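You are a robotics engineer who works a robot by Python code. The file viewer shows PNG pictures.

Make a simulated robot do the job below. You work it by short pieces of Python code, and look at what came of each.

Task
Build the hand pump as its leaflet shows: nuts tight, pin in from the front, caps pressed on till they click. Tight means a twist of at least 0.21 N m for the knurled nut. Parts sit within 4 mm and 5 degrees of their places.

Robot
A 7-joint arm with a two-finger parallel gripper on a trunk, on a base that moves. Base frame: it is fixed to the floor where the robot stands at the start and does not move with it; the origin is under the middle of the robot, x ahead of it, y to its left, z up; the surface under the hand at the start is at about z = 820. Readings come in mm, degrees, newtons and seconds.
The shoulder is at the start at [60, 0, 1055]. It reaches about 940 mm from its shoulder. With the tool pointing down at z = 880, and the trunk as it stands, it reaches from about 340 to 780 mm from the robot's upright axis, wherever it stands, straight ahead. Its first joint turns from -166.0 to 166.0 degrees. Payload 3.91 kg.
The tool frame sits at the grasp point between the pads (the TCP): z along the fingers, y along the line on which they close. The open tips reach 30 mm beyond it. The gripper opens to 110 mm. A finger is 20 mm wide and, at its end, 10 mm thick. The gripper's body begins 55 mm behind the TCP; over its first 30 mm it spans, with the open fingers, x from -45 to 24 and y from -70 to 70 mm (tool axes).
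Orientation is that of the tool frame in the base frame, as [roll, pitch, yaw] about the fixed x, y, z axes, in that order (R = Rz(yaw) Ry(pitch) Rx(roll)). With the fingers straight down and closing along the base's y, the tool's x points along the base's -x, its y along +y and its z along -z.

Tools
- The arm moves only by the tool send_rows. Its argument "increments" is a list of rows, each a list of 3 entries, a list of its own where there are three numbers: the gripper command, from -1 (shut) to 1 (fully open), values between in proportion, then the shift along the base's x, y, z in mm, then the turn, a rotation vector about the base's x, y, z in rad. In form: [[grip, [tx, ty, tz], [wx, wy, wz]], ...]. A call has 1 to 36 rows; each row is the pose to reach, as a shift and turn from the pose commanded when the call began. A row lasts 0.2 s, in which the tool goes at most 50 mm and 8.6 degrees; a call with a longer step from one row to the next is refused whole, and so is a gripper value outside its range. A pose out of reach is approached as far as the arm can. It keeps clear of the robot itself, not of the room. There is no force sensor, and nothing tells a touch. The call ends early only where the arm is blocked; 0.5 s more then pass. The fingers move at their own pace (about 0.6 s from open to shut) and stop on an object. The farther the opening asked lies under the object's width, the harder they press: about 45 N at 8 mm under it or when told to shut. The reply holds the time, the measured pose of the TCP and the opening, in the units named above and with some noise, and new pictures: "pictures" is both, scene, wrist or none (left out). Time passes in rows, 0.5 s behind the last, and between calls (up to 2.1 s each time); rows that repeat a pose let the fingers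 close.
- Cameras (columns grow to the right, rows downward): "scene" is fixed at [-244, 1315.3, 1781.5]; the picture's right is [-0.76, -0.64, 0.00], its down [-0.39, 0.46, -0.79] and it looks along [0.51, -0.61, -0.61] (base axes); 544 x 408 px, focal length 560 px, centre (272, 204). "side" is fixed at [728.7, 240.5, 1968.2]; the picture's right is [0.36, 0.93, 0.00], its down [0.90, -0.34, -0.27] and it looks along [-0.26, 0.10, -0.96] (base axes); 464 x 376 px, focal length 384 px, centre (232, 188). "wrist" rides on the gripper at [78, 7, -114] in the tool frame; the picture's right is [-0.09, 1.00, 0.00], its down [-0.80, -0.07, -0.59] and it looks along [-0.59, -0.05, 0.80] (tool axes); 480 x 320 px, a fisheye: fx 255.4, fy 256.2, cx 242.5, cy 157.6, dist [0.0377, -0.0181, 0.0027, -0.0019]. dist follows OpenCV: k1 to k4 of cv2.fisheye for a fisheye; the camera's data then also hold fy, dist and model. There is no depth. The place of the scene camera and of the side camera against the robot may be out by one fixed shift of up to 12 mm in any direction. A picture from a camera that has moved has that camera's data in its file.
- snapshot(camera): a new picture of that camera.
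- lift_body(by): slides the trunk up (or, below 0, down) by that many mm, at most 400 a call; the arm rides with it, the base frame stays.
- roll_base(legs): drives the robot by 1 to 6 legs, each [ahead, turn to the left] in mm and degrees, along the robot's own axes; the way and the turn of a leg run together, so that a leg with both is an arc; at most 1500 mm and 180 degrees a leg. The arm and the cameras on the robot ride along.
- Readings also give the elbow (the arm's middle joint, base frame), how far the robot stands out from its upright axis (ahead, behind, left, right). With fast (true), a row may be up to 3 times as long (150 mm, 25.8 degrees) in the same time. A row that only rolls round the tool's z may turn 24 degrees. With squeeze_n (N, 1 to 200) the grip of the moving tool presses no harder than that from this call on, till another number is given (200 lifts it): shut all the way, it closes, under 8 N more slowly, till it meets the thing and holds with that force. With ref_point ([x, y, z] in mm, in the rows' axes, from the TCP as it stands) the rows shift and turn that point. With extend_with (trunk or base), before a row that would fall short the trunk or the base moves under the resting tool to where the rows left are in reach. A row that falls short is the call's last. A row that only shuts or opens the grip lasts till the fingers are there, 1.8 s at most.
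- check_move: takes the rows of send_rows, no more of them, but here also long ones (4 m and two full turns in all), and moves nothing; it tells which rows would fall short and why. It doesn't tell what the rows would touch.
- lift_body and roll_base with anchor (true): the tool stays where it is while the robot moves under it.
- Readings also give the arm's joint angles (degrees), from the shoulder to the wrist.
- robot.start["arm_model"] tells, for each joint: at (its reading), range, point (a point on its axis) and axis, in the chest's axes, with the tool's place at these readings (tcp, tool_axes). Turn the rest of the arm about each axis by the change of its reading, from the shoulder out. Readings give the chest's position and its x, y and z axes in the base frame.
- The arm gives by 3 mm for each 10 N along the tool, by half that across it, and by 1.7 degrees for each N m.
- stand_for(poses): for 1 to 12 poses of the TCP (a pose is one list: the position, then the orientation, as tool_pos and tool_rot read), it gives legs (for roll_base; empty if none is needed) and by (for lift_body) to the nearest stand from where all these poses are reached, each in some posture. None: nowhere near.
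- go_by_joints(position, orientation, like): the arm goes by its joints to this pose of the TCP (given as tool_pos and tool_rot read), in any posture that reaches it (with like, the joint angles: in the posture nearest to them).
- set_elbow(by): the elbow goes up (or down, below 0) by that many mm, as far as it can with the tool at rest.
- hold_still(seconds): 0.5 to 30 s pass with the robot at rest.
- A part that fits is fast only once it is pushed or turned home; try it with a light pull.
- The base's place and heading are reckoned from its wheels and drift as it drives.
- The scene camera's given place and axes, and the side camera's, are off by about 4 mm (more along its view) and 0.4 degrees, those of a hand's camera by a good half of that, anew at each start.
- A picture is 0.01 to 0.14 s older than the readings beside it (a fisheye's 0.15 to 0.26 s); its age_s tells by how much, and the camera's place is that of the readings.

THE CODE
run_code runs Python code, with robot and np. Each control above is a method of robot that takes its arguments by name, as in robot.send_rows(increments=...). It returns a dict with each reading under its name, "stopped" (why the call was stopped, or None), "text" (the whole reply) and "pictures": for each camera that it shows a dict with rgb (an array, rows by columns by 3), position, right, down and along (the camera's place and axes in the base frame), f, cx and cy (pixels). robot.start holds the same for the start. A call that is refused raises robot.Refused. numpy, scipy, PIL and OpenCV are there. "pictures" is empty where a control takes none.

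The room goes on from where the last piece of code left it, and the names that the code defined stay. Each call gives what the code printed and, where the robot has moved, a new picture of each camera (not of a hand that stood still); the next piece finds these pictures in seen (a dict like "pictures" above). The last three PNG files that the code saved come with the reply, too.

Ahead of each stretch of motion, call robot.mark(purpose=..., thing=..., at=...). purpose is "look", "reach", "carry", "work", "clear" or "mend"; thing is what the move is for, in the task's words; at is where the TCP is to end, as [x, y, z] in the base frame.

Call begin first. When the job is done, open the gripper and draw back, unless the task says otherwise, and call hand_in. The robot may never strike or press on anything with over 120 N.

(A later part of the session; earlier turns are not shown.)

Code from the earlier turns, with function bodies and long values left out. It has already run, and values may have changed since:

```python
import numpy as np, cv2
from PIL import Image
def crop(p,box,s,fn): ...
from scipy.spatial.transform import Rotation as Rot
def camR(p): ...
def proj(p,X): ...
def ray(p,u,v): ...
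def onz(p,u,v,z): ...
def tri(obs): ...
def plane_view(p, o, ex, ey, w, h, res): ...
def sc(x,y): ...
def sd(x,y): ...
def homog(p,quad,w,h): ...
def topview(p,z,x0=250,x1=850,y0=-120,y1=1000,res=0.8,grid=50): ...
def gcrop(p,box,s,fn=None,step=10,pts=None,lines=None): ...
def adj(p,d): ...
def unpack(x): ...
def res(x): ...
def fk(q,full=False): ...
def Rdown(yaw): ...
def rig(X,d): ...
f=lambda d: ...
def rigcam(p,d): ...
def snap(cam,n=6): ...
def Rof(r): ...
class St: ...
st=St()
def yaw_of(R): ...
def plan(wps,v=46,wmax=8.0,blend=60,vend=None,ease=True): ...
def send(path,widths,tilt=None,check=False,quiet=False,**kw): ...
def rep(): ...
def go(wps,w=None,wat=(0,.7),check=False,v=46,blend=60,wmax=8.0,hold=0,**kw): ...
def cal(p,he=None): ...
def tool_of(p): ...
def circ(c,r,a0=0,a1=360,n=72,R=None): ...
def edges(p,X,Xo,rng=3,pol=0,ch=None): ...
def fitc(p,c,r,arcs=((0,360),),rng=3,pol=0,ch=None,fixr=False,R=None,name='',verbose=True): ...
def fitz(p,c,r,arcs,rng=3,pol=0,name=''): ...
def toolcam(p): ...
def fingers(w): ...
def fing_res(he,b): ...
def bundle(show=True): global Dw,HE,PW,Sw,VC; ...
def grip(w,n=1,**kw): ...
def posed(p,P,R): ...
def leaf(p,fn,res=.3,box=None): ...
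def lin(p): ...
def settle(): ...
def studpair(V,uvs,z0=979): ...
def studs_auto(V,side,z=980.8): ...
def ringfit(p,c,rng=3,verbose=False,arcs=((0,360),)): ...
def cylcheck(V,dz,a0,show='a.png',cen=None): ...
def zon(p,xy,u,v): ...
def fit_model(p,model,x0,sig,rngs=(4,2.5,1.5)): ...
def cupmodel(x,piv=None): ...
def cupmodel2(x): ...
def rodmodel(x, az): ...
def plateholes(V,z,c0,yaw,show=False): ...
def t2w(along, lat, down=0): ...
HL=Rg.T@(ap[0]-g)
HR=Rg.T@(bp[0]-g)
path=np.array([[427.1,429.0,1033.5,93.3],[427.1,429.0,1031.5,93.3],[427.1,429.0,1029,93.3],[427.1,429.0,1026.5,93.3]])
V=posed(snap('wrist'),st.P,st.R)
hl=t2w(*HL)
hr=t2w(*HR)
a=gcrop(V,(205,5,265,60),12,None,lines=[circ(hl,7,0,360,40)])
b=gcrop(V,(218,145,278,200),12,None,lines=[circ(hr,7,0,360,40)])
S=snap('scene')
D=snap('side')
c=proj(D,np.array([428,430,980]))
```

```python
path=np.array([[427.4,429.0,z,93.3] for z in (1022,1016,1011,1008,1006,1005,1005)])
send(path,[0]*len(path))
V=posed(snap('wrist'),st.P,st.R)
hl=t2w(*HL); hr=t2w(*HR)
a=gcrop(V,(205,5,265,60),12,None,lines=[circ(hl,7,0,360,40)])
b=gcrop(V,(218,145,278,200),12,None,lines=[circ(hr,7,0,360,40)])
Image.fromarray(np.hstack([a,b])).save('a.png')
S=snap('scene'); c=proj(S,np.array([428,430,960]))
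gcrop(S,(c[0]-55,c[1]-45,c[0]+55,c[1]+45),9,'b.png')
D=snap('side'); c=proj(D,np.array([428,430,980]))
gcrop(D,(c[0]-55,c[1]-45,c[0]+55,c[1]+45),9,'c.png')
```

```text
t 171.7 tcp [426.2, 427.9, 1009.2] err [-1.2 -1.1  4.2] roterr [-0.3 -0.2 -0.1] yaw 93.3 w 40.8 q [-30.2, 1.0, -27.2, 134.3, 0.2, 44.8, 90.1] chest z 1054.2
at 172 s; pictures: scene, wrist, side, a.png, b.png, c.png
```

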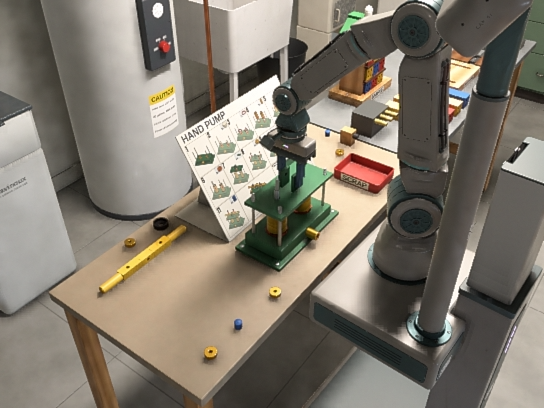

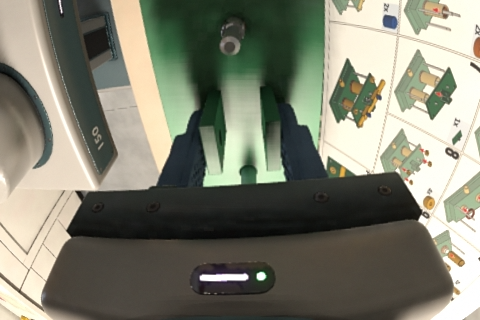

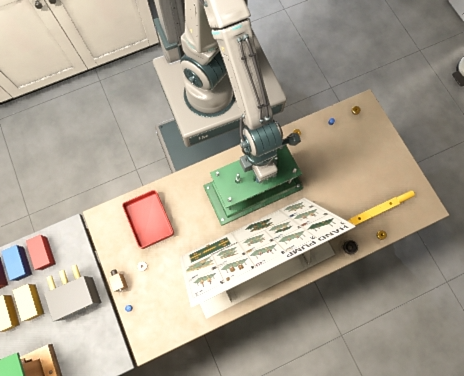

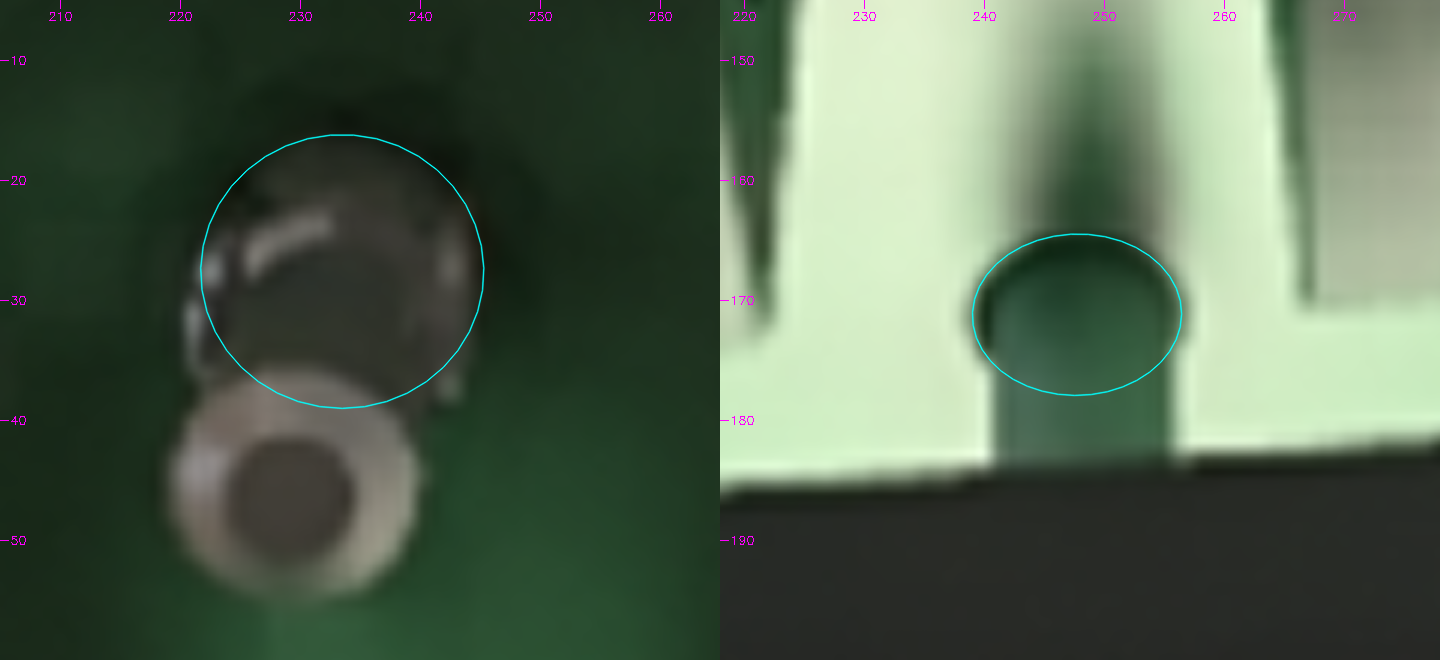

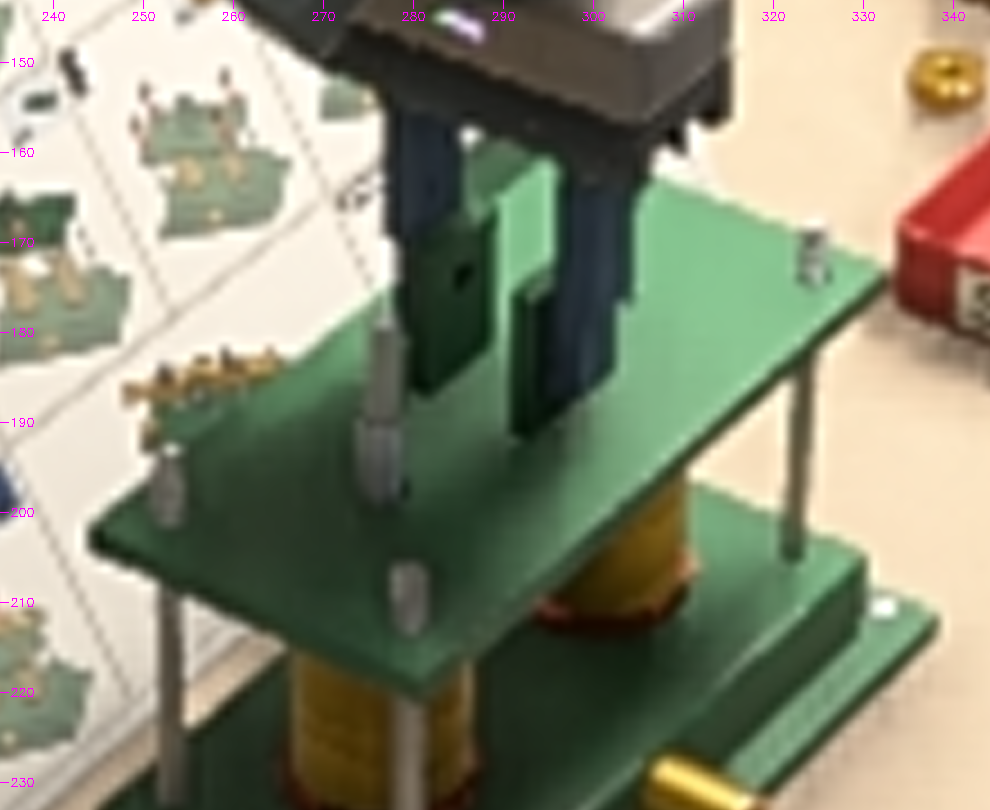

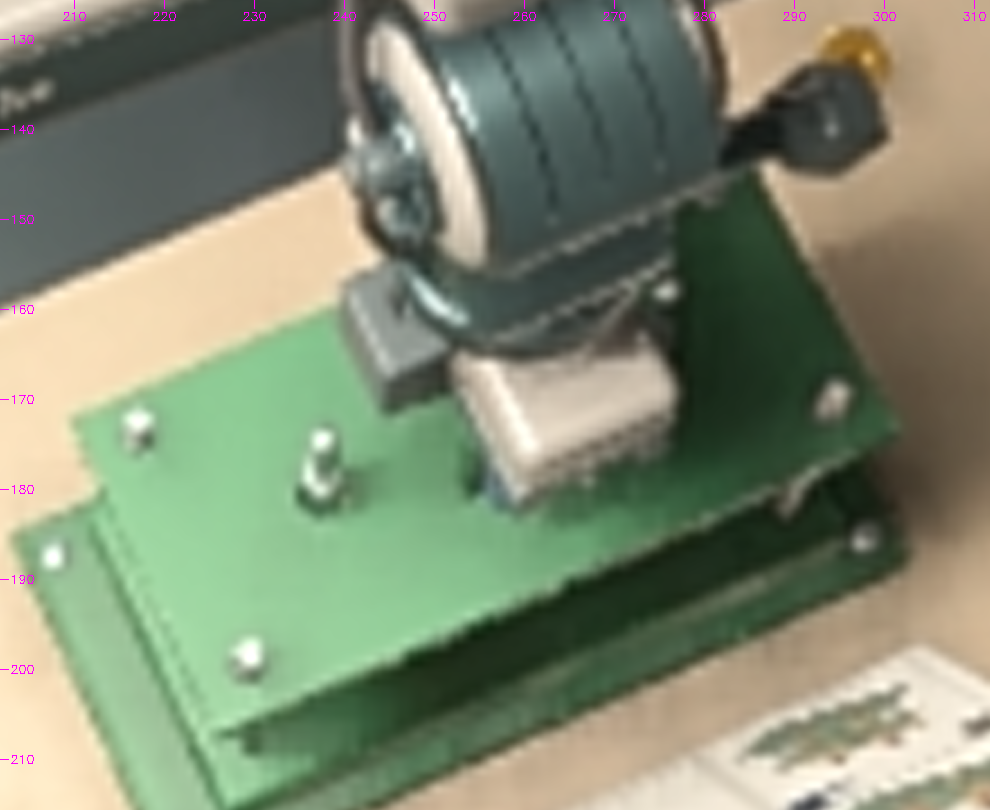

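```python
def readings(n=8):
    A=[];Rr=[];W=[]
    for i in range(n):
        o=robot.snapshot(camera='wrist'); 
        if 'tool_pos' not in o: print(o.keys()); return
        A.append(o['tool_pos']); Rr.append(np.degrees(Rot.from_matrix(Rof(o)@st.R.T).as_rotvec())); W.append(o['gripper_width'])
    A=np.array(A); print('mean err',(A.mean(0)-st.P).round(2),'sd',A.std(0).round(2),'rot',np.mean(Rr,0).round(2),np.std(Rr,0).round(2),'w',np.mean(W).round(2)); return A.mean(0),np.mean(Rr,0)
readings()
S=snap('scene',12); c=proj(S,np.array([428,430,920]))
e=np.array([np.cos(np.radians(93.3)),np.sin(np.radians(93.3)),0]); nrm=np.array([e[1],-e[0],0]); C0=np.array([427.4,430,0])
def PP(a,b,z): return C0+a*e+b*nrm+np.array([0,0,z])
def rect(a,b,z): return np.array([PP(a,b,z),PP(a,-b,z),PP(-a,-b,z),PP(-a,b,z),PP(a,b,z)])
gcrop(S,(c[0]-60,c[1]-55,c[0]+60,c[1]+55),9,'b.png',lines=[rect(112,54,962.3)],pts=[PP(98,40,980.8),PP(98,-40,980.8),PP(-98,-40,980.8),PP(98,40,962.3),PP(98,-40,962.3),PP(-98,-40,962.3),PP(55,0,1020.5),PP(55,0,987),PP(55,0,962.3)])
im=leaf(V,'a.png',1.0,None) if False else None
```

```text
dict_keys(['stopped', 'text', 'taken', 'pictures'])
at 172 s; pictures: b.png
```

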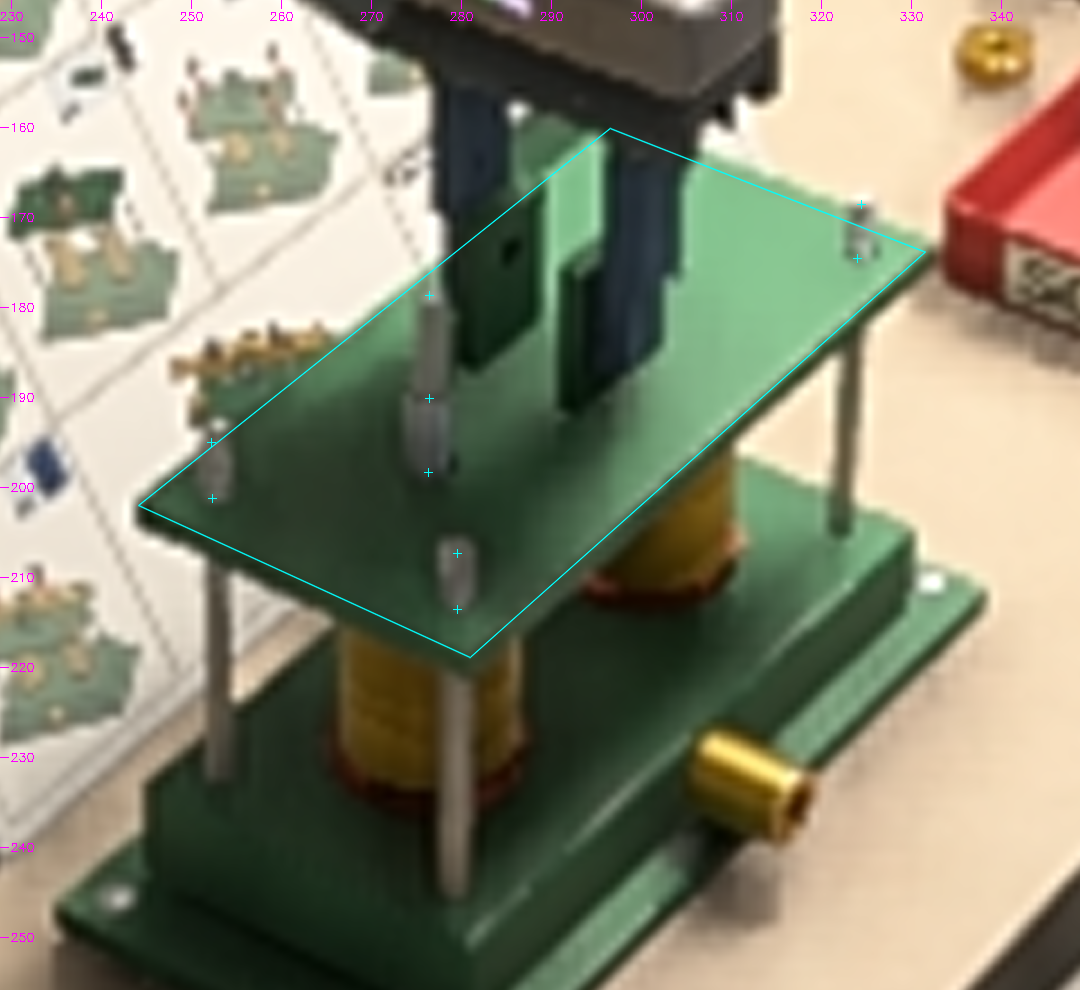

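```python
print(robot.start['arm_model'])
print(st.last['text'])
S=snap('scene',10); D=snap('side',10)
ims=[]
for k,p in dict(nut1=(313.5,627),nut2=(309,843),nut3=(707.5,728),nut4=(532,35.5)).items():
    X=np.array([*p,832.]); 
    row=[]
    for P_ in (S,D):
        c=proj(P_,X); row.append(gcrop(P_,(int(c[0])-15,int(c[1])-15,int(c[0])+15,int(c[1])+15),11,None,step=0,pts=[X]))
    ims.append(np.vstack(row))
Image.fromarray(np.hstack(ims)).save('a.png')
```

```text
{'at': [-44.03, -7.41, -4.06, 111.55, -0.54, 75.85, 40.13], 'range': [[-164.0, 164.0], [-84.0, 118.0], [-147.0, 147.0], [2.0, 147.0], [-164.0, 164.0], [-115.0, 115.0], [-172.0, 172.0]], 'point': [[60.0, -0.1, -159.9], [60.0, -0.1, 0.1], [49.4, -10.4, 113.1], [53.5, -10.2, 381.8], [143.8, 65.5, 391.0], [320.3, 214.2, 332.8], [320.3, 214.2, 262.8]], 'axis': [[0.0, 0.0001, -1.0], [-0.695, 0.719, 0.0001], [-0.0927, -0.0897, 0.9916], [-0.6427, 0.7661, 0.0092], [0.7414, 0.625, -0.2445], [-0.6445, 0.7646, 0.0001], [-0.0001, 0.0001, -1.0]], 'slides': [False, False, False, False, False, False, False], 'tcp': [320.3, 214.3, 127.8], 'tool_axes': [[-1.0, 0.0, 0.0001], [0.0, 1.0, 0.0001], [-0.0001, 0.0001, -1.0]]}
t: 171.7
tool_pos: [426.2, 427.9, 1009.2]
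tool_rot: [179.8, 0.3, 93.2]
gripper_width: 40.8
joint angles: [-30.2, 1.0, -27.2, 134.3, 0.2, 44.8, 90.1]
elbow: [152.7, 413.9, 1435.5]
joints allow a turn about the tool's z of: [80.0, -260.0]
trunk travel left (down, up): [-500.0, 110.0]
robot x, y, heading: [51.2, 407.2, 0.5]
stands out: [434.0, 252.0, 265.0, 258.0]
chest position: [49.8, 408.0, 1054.2]
chest axes: [[1.0, 0.0081, 0.0002], [-0.0081, 1.0, 0.0001], [-0.0002, -0.0001, 1.0]]
at 172 s; pictures: a.png
```

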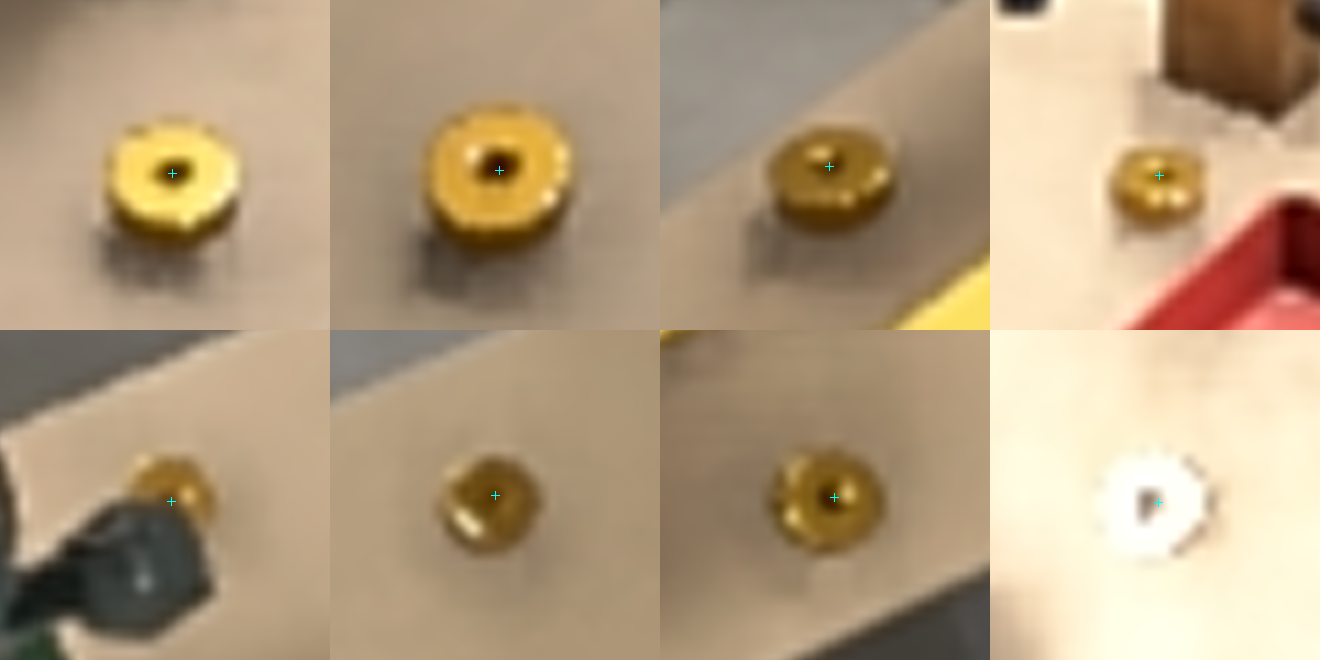

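```python
robot.mark(purpose='clear',thing='top plate',at=[420,445,1075])
path=np.array([[427.4,429,1007.5,93.3],[427.4,429,1008,93.3],[427.4,429,1008,93.3],[427.4,429,1020,93.3],[427.4,429,1045,93.3],[424,436,1066,99],[420,445,1075,105],[420,445,1075,105]])
send(path,[0,54,54,54,54,54,54,54])
V56=V=posed(snap('wrist'),st.P,st.R)
gcrop(V,(120,0,360,200),5,'a.png',step=20,pts=[PP(98,40,980.8),PP(98,-40,980.8),PP(-98,-40,980.8),PP(55,0,1020.5),PP(-55,0,1020.5)],lines=[circ(PP(55,0,962.3),7,0,360,30),rect(113,55,962.3)])
```

```text
t 173.9 tcp [419.9, 443.2, 1074.6] err [-0.1 -1.8 -0.4] roterr [-0.2 -0.5  0. ] yaw 105.0 w 53.9 q [-32.1, -7.1, -24.2, 129.1, -3.8, 57.0, 85.7] chest z 1054.1
at 174 s; pictures: scene, wrist, side, a.png
```

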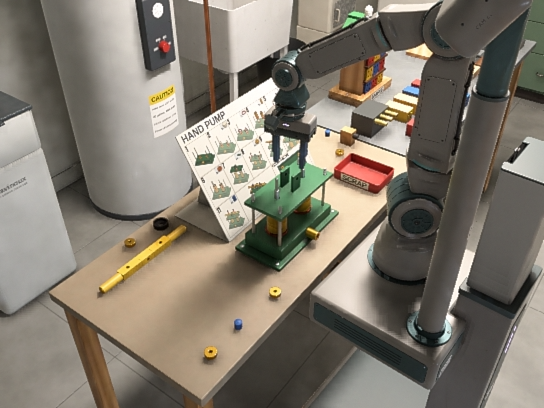

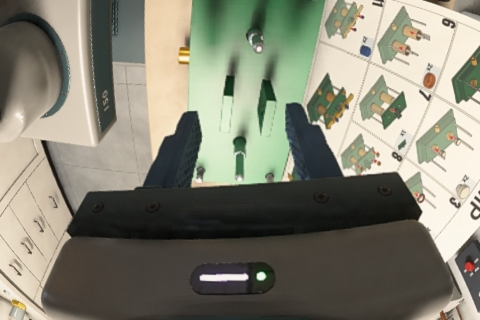

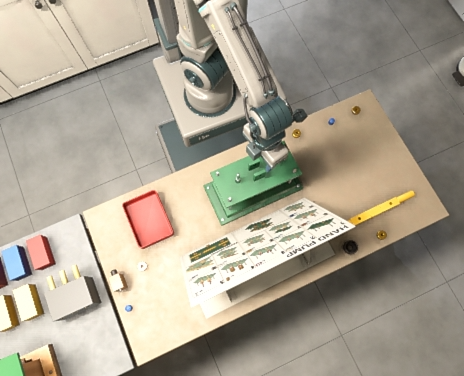

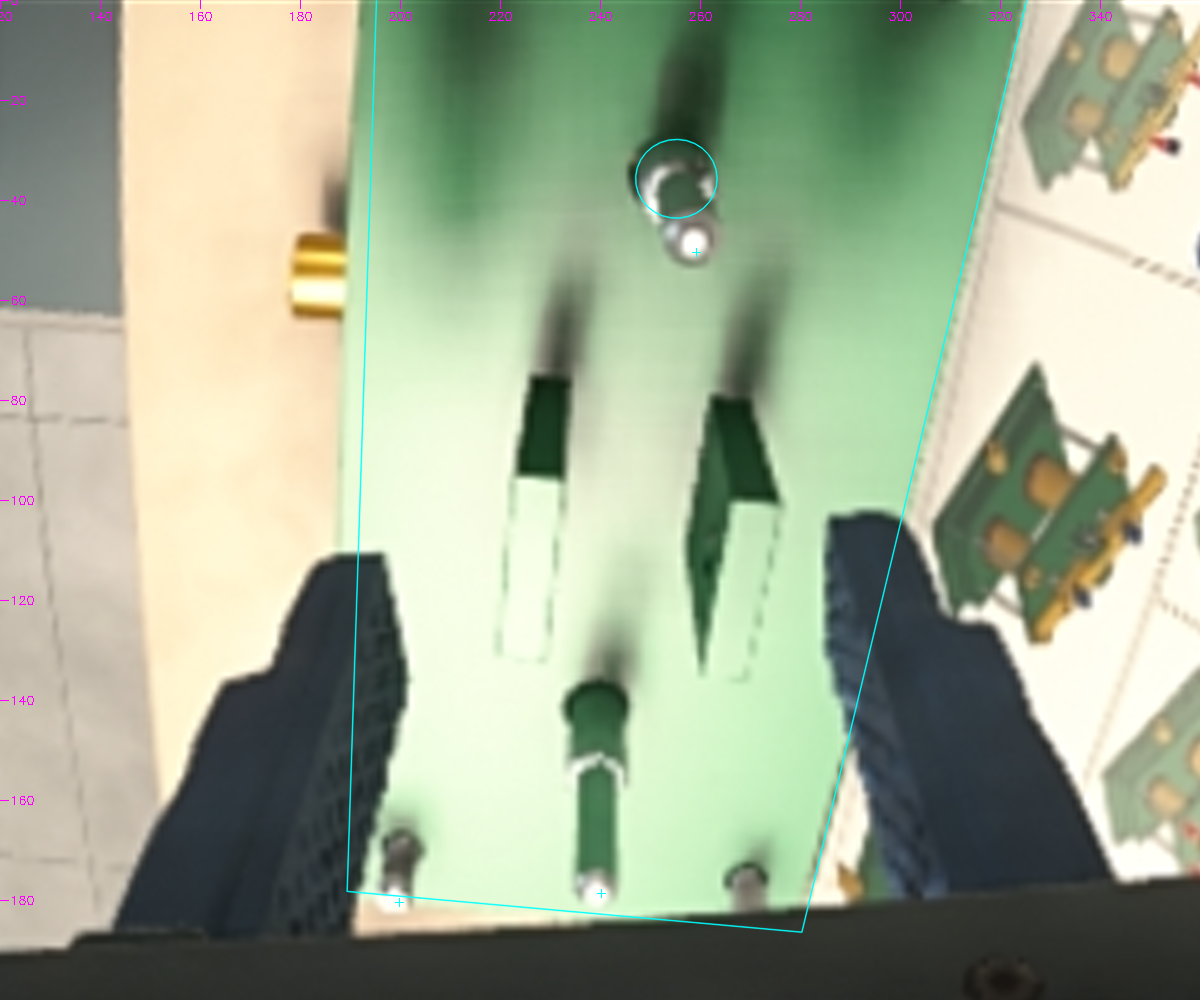

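```python
wps=[((345,590,1065),180),((313.5,627,990),215),((313.5,627,885),225)]
go(wps+[((313.5,627,852),225)],w=44,check=True)
robot.mark(purpose='reach',thing='nut',at=[313.5,627,852])
o=go(wps,w=44,wat=(.3,1),hold=2)
V57=V=posed(snap('wrist'),st.P,st.R)
c=proj(V,np.array([313.5,627,832])); print(c)
gcrop(V,(c[0]-50,c[1]-40,c[0]+50,c[1]+40),11,'a.png',lines=[circ(np.array([313.5,627,832]),13.25,0,360,40),circ(np.array([313.5,627,832]),4.2,0,360,40),circ(np.array([313.5,627,820.3]),13.25,0,360,40)])
```

```text
every row is in reach
t 177.8 tcp [312.9, 626.1, 885.6] err [-0.6 -0.9  0.6] roterr [ 0.2 -0.1 -0.1] yaw 225.0 w 43.8 q [-56.7, 16.7, -11.0, 144.0, 9.4, 19.6, -7.2] chest z 1053.4
[242.08 104.45]
at 178 s; pictures: scene, wrist, side, a.png
```

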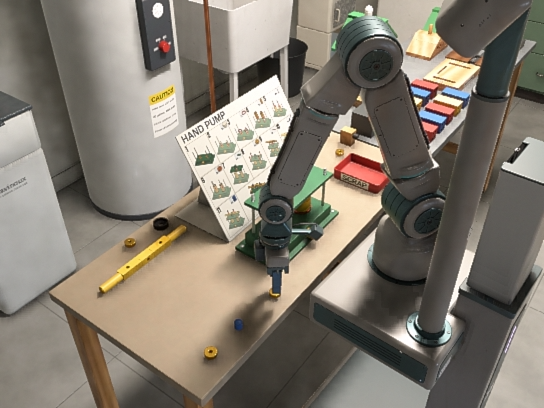

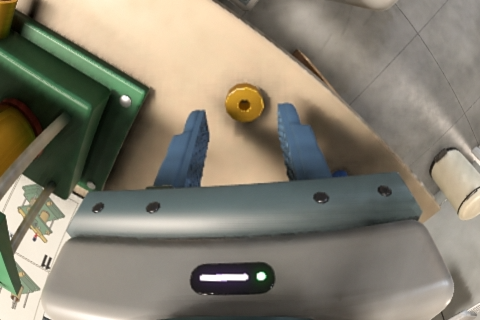

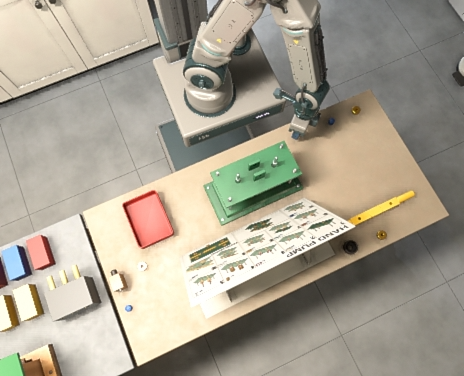

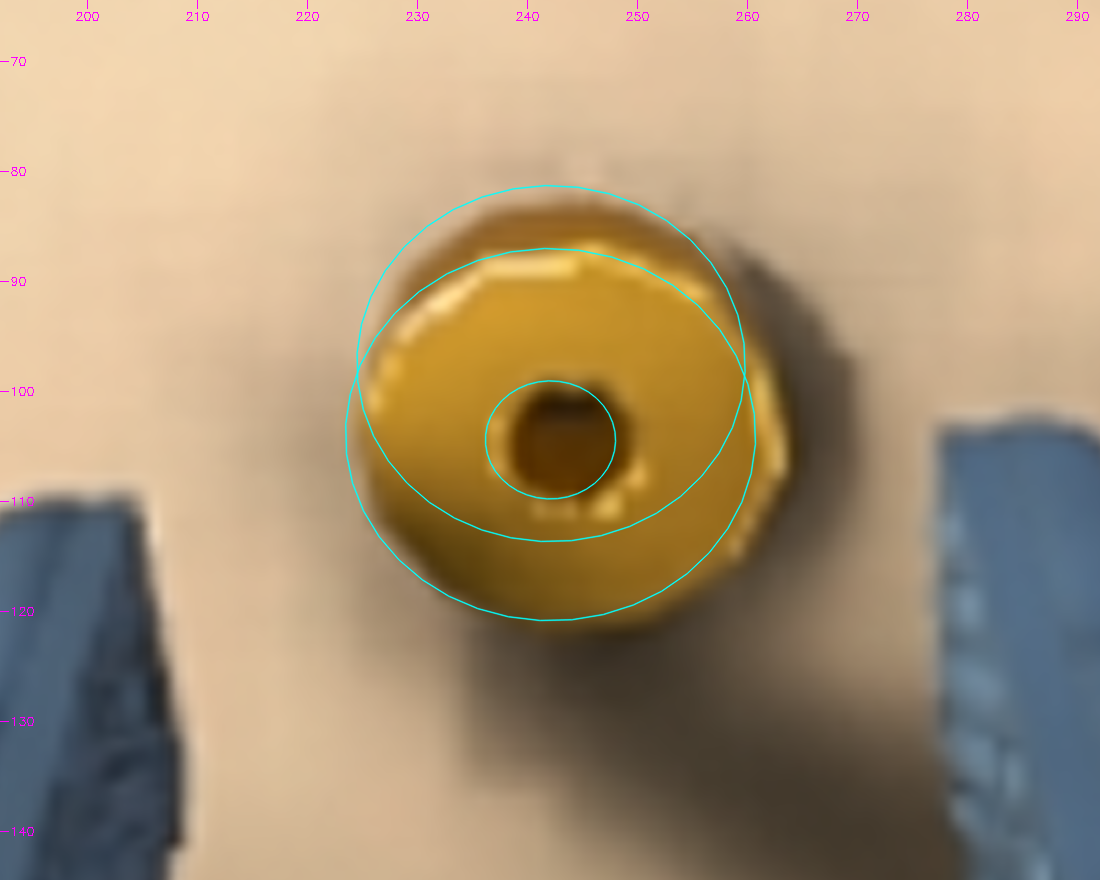

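```python
def topview(p,c,half=20,res=.05):
    return plane_view(p,np.array([c[0]-half,c[1]+half,c[2]]),np.array([1.,0,0]),np.array([0,-1.,0]),2*half,2*half,res)
c0=np.array([313,628.3,832.])
h,_=fitc(V,c0,4.2,name='hole'); o_,_=fitc(V,c0,13.4,arcs=((-45,135),),name='outer far')
im=topview(V,h); 
for r in (4.2,13,13.5): cv2.circle(im,(400,400),int(r/.05),(0,255,255),1)
Image.fromarray(im).save('a.png')
S=snap('scene',16); c=proj(S,h); 
a=gcrop(S,(int(c[0])-12,int(c[1])-10,int(c[0])+12,int(c[1])+14),28,None,step=5,lines=[circ(h,13.4,0,360,40),circ(h*[1,1,0]+[0,0,820.3],13.4,0,360,40)])
c2=proj(S,np.array([309,843,832.]));b=gcrop(S,(int(c2[0])-12,int(c2[1])-10,int(c2[0])+12,int(c2[1])+14),28,None,step=5)
Image.fromarray(np.hstack([a,b])).save('b.png')
```

```text
hole c [312.81 628.11 832.  ] r 4.07 n 73 med 0.11
outer far c [312.57 627.94 832.  ] r 13.78 n 37 med 0.17
at 178 s; pictures: a.png, b.png
```

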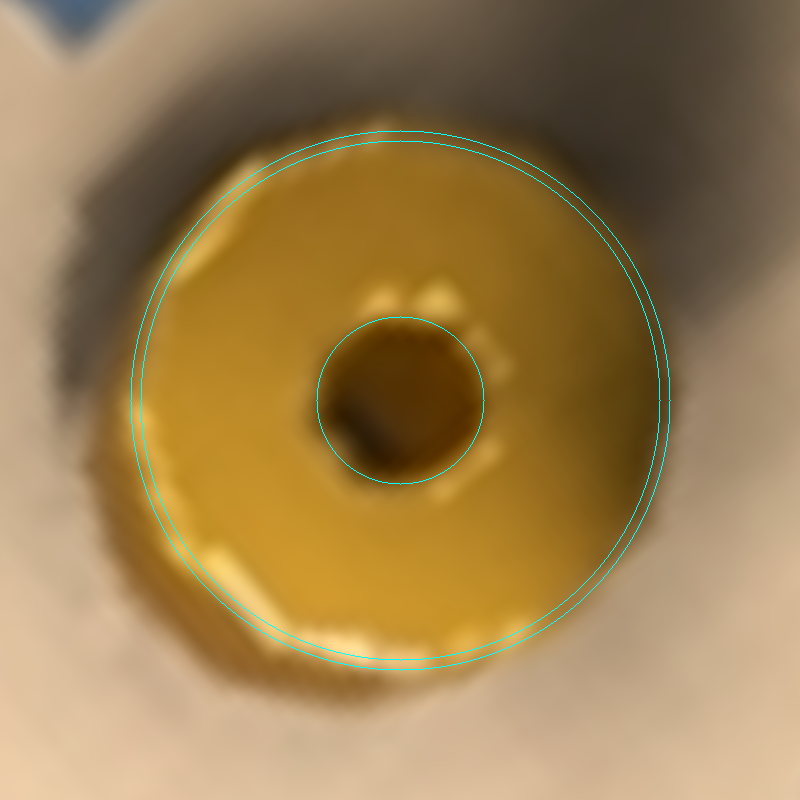

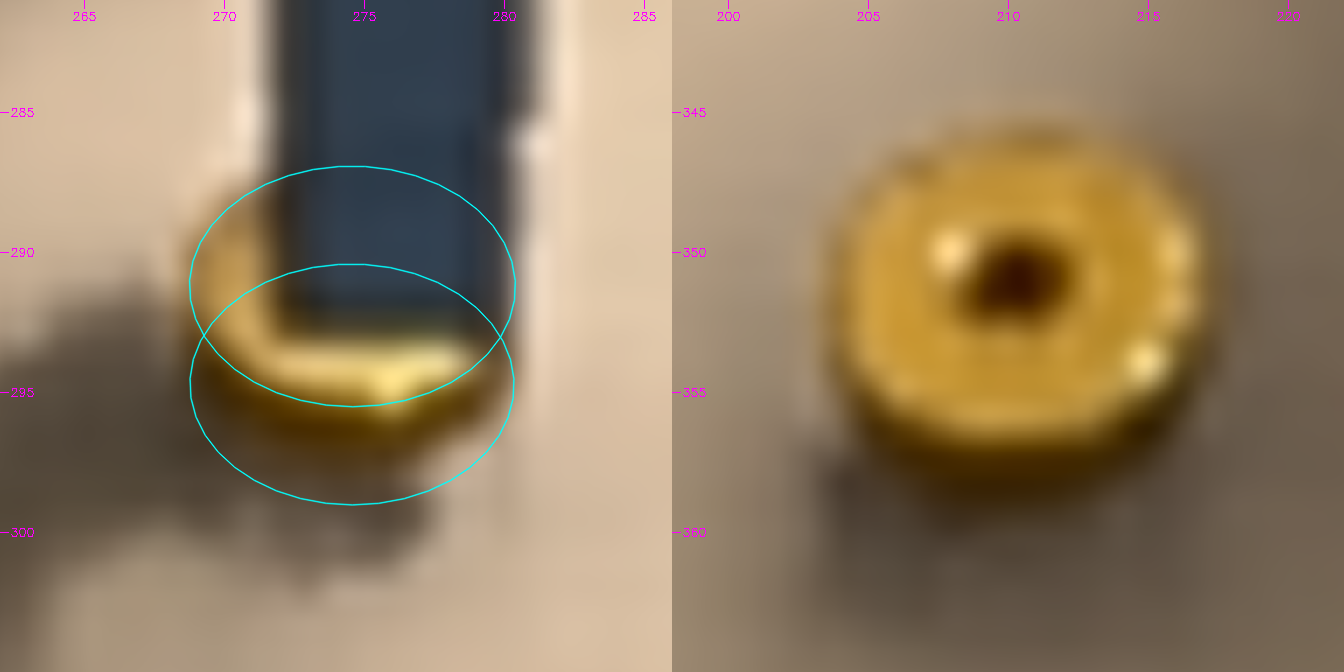

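```python
uv1=proj(V57,h)
send(np.array([[312.6,627.9,z,226] for z in (872,859,853.5,853.5)]),[40]*4)
V58=V=posed(snap('wrist'),st.P,st.R)
h2,r2=fitc(V,h,4.1,rng=5,name='hole'); uv2=proj(V,h2)
c=uv2
gcrop(V,(c[0]-50,c[1]-40,c[0]+50,c[1]+40),11,'a.png',lines=[circ(h2,13.6,0,360,40),circ(h2,4.2,0,360,40),circ(h2-[0,0,8],13.6,0,360,40)])
```

```text
t 178.8 tcp [311.8, 624.4, 854.0] err [-0.8 -3.5  0.5] roterr [ 0.4 -0.2 -0.3] yaw 226.0 w 39.9 q [-53.0, 22.5, -7.0, 144.7, 12.1, 12.9, -10.5] chest z 1053.4
hole c [312.55 629.7  832.  ] r 4.04 n 73 med 0.12
at 179 s; pictures: scene, wrist, side, a.png
```

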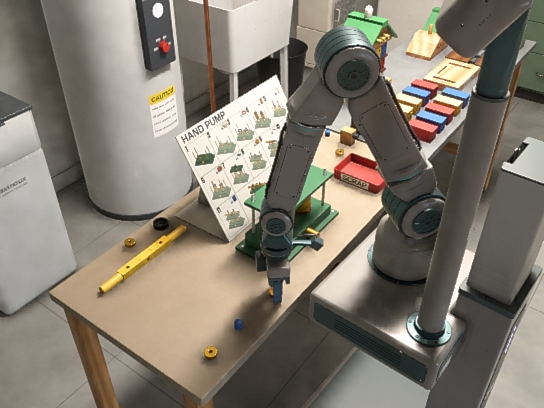

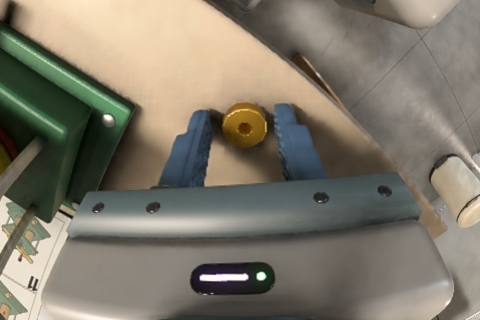

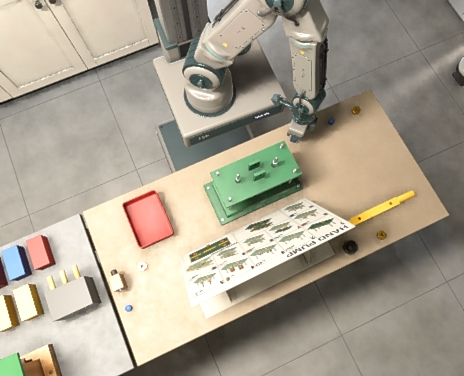

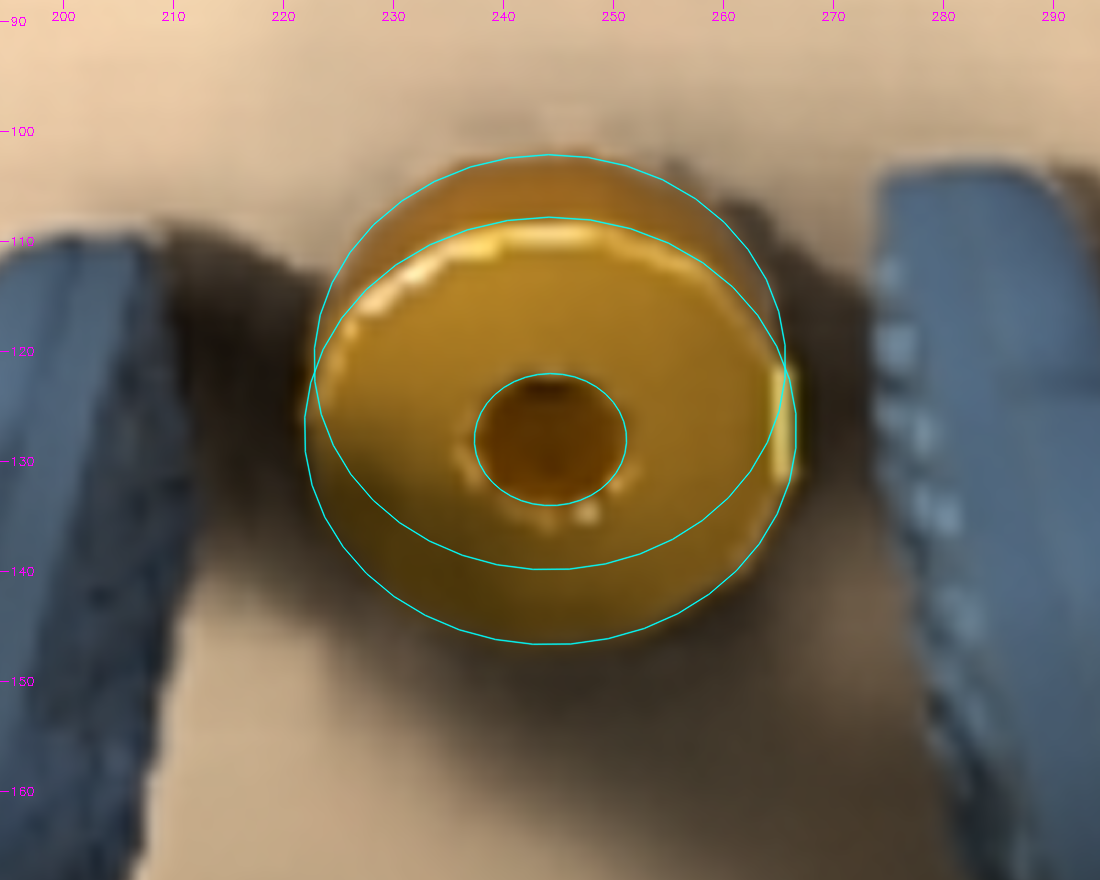

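```python
send(np.array([[312.4,629.2,853,226]]),[36],quiet=True)
o=grip(0,squeeze_n=35)
V59=V=posed(snap('wrist'),st.P,st.R)
def nut_in_hand(V,zt=None,show='a.png'):
    zt=NZ if zt is None else zt
    c0=t2w(0,0,zt); 
    h,r=fitc(V,c0,4.1,rng=5,name='hole',R=None)
    yw=st.yaw
    o1,r1=fitc(V,h+[0,0,.6],13.6,arcs=((yw+180-60,yw+180+60),),name='far',fixr=True)
    t=st.R.T@(h-st.P); print('hole in tool',t.round(2),'far',(st.R.T@(o1-st.P)).round(2))
    if show:
        c=proj(V,h); gcrop(V,(c[0]-50,c[1]-40,c[0]+50,c[1]+40),11,show,lines=[circ(h+[0,0,.6],13.6,0,360,40),circ(h,4.1,0,360,40),circ(h-[0,0,7.4],13.6,0,360,40)])
    return t
NZ=853-832.7
t=nut_in_hand(V)
```

```text
t 180.3 tcp [310.9, 626.5, 853.2] err [-1.5 -2.7  0.2] roterr [ 0.4 -0.2 -0.3] yaw 226.0 w 26.7 q [-53.4, 22.6, -7.1, 144.5, 12.1, 13.1, -10.2] chest z 1053.4
hole c [313.19 629.83 832.7 ] r 4.49 n 73 med 0.31
far c [312.56 629.61 833.3 ] r 13.6 n 25 med 0.21
hole in tool [-1.   -0.14 20.3 ] far [-0.41  0.17 19.7 ]
at 180 s; pictures: scene, wrist, side, a.png
```

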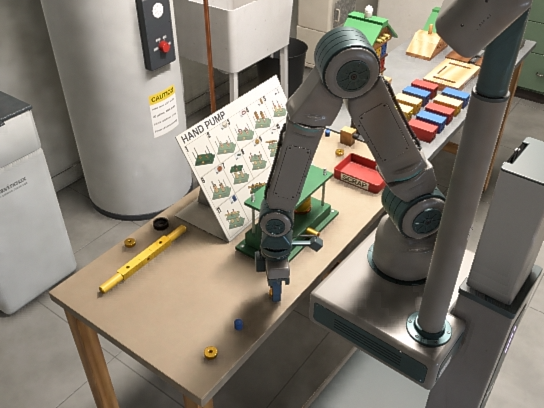

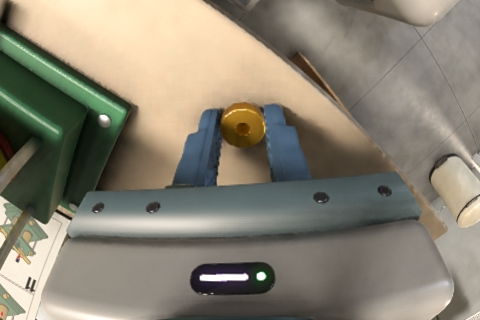

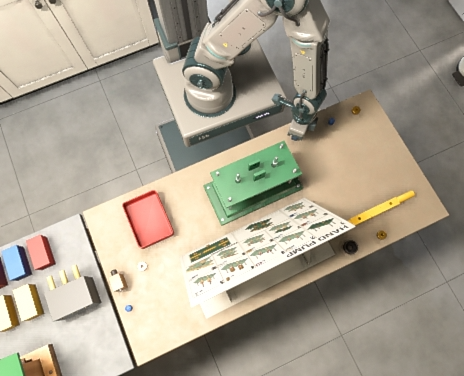

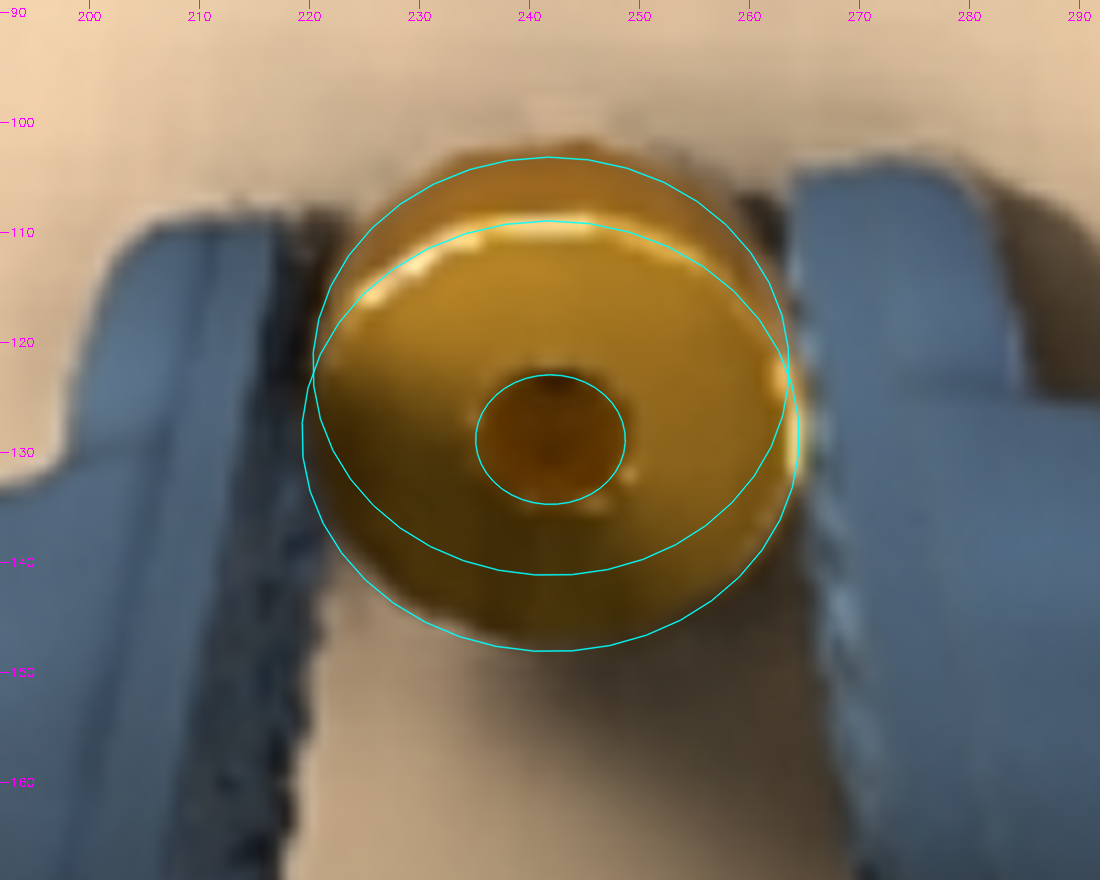

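```python
NT=np.array([-0.4,0,19.7])
FL=np.array([382.5,525,980.8])
wps=[((313,628,960),250),((330,600,1052),300),((382.9,525,1062),355),((382.9,525,1048),364)]
go(wps,check=True)
robot.mark(purpose='carry',thing='nut',at=[382.9,525,1012])
o=go(wps,hold=2,wmax=8.4)
print(o['text'])
V60=V=posed(snap('wrist'),st.P,st.R)
t=nut_in_hand(V,show=None)
c=proj(V,FL)
gcrop(V,(c[0]-50,c[1]-30,c[0]+50,c[1]+55),11,'a.png',lines=[circ(FL,3.05,0,360,40),circ(FL*[1,1,0]+[0,0,962.8],4.7,0,360,40),circ(t2w(*NT),13.6,0,360,40)])
```

```text
every row is in reach
t 184.6 tcp [383.2, 522.8, 1048.0] err [ 0.3 -2.2  0. ] roterr [-0.1  0.3 -0.3] yaw 364.0 w 26.7 q [-48.2, -6.9, -24.0, 134.0, -3.6, 52.7, -156.8] chest z 1053.4
t: 184.6
tool_pos: [383.2, 522.8, 1048.0]
tool_rot: [179.9, 0.3, 3.7]
gripper_width: 26.7
joint angles: [-48.2, -6.9, -24.0, 134.0, -3.6, 52.7, -156.8]
elbow: [116.9, 390.0, 1436.0]
joints allow a turn about the tool's z of: [330.0, -20.0]
trunk travel left (down, up): [-500.0, 110.0]
robot x, y, heading: [51.2, 407.2, 0.5]
stands out: [436.0, 252.0, 265.0, 258.0]
chest position: [50.0, 408.2, 1053.4]
chest axes: [[1.0, 0.0082, 0.0], [-0.0082, 1.0, -0.0001], [0.0, 0.0001, 1.0]]
hole c [ 383.6   525.12 1027.7 ] r 2.98 n 54 med 0.24
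far c [ 382.41  525.04 1028.3 ] r 13.6 n 24 med 0.26
hole in tool [ 0.71 -0.07 20.3 ] far [-0.48 -0.07 19.7 ]
at 185 s; pictures: scene, wrist, side, a.png
```

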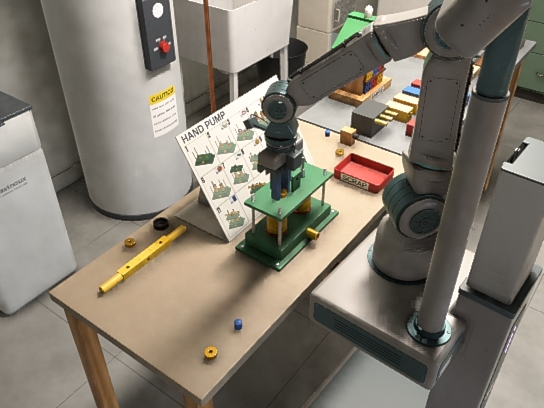

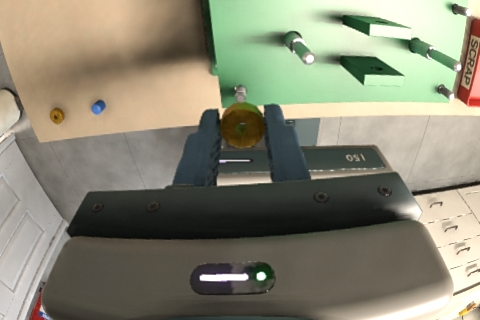

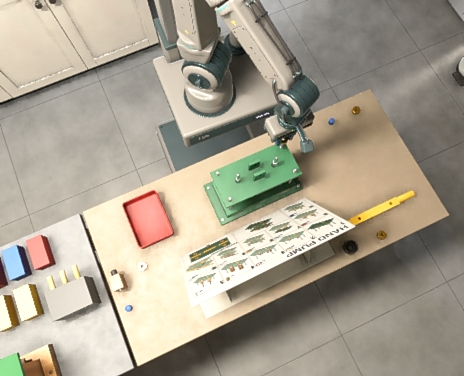

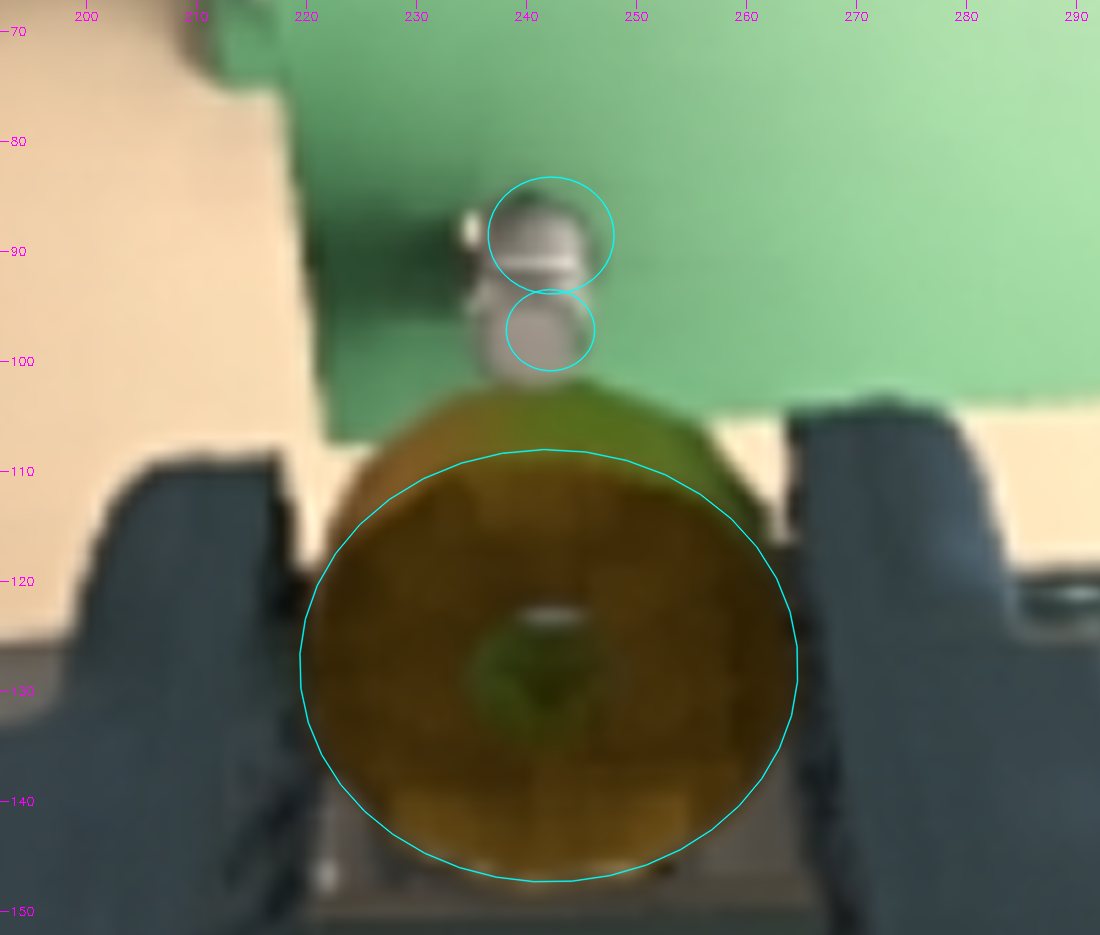

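```python
print(onz(V,240.7,97.9,980.8), fitc(V,[381.8,526.2,980.8],3.05,fixr=True))
print(fitc(V,[381.8,526.2,979.8],4,fixr=True,arcs=((60,150),(210,300))))
print(fitc(V,[381.8,526.2,962.8],4.7,fixr=True,arcs=((-70,70),)))
a=gcrop(V,(275,20,335,80),10,None,step=5,pts=[PP(55,0,1020.5),PP(55,0,987),PP(55,0,962.8)])
b=gcrop(V,(400,0,480,110),7,None,step=5,pts=[PP(-55,0,1020.5),PP(-98,40,980.8),PP(-98,-40,980.8),PP(-98,40,962.8),PP(-98,-40,962.8)])
Image.fromarray(a).save('a.png'); Image.fromarray(b).save('b.png')
gcrop(V,(228,78,254,108),30,'c.png',step=2)
```

```text
c [381.3  525.97 980.8 ] r 3.05 n 73 med 0.23
[381.86 526.11 980.8 ] (array([381.3 , 525.97, 980.8 ]), 3.05)
 c [381.52 525.29 979.8 ] r 4 n 37 med 0.29
(array([381.52, 525.29, 979.8 ]), 4)
 c [381.22 527.48 962.8 ] r 4.7 n 29 med 0.31
(array([381.22, 527.48, 962.8 ]), 4.7)
at 185 s; pictures: a.png, b.png, c.png
```

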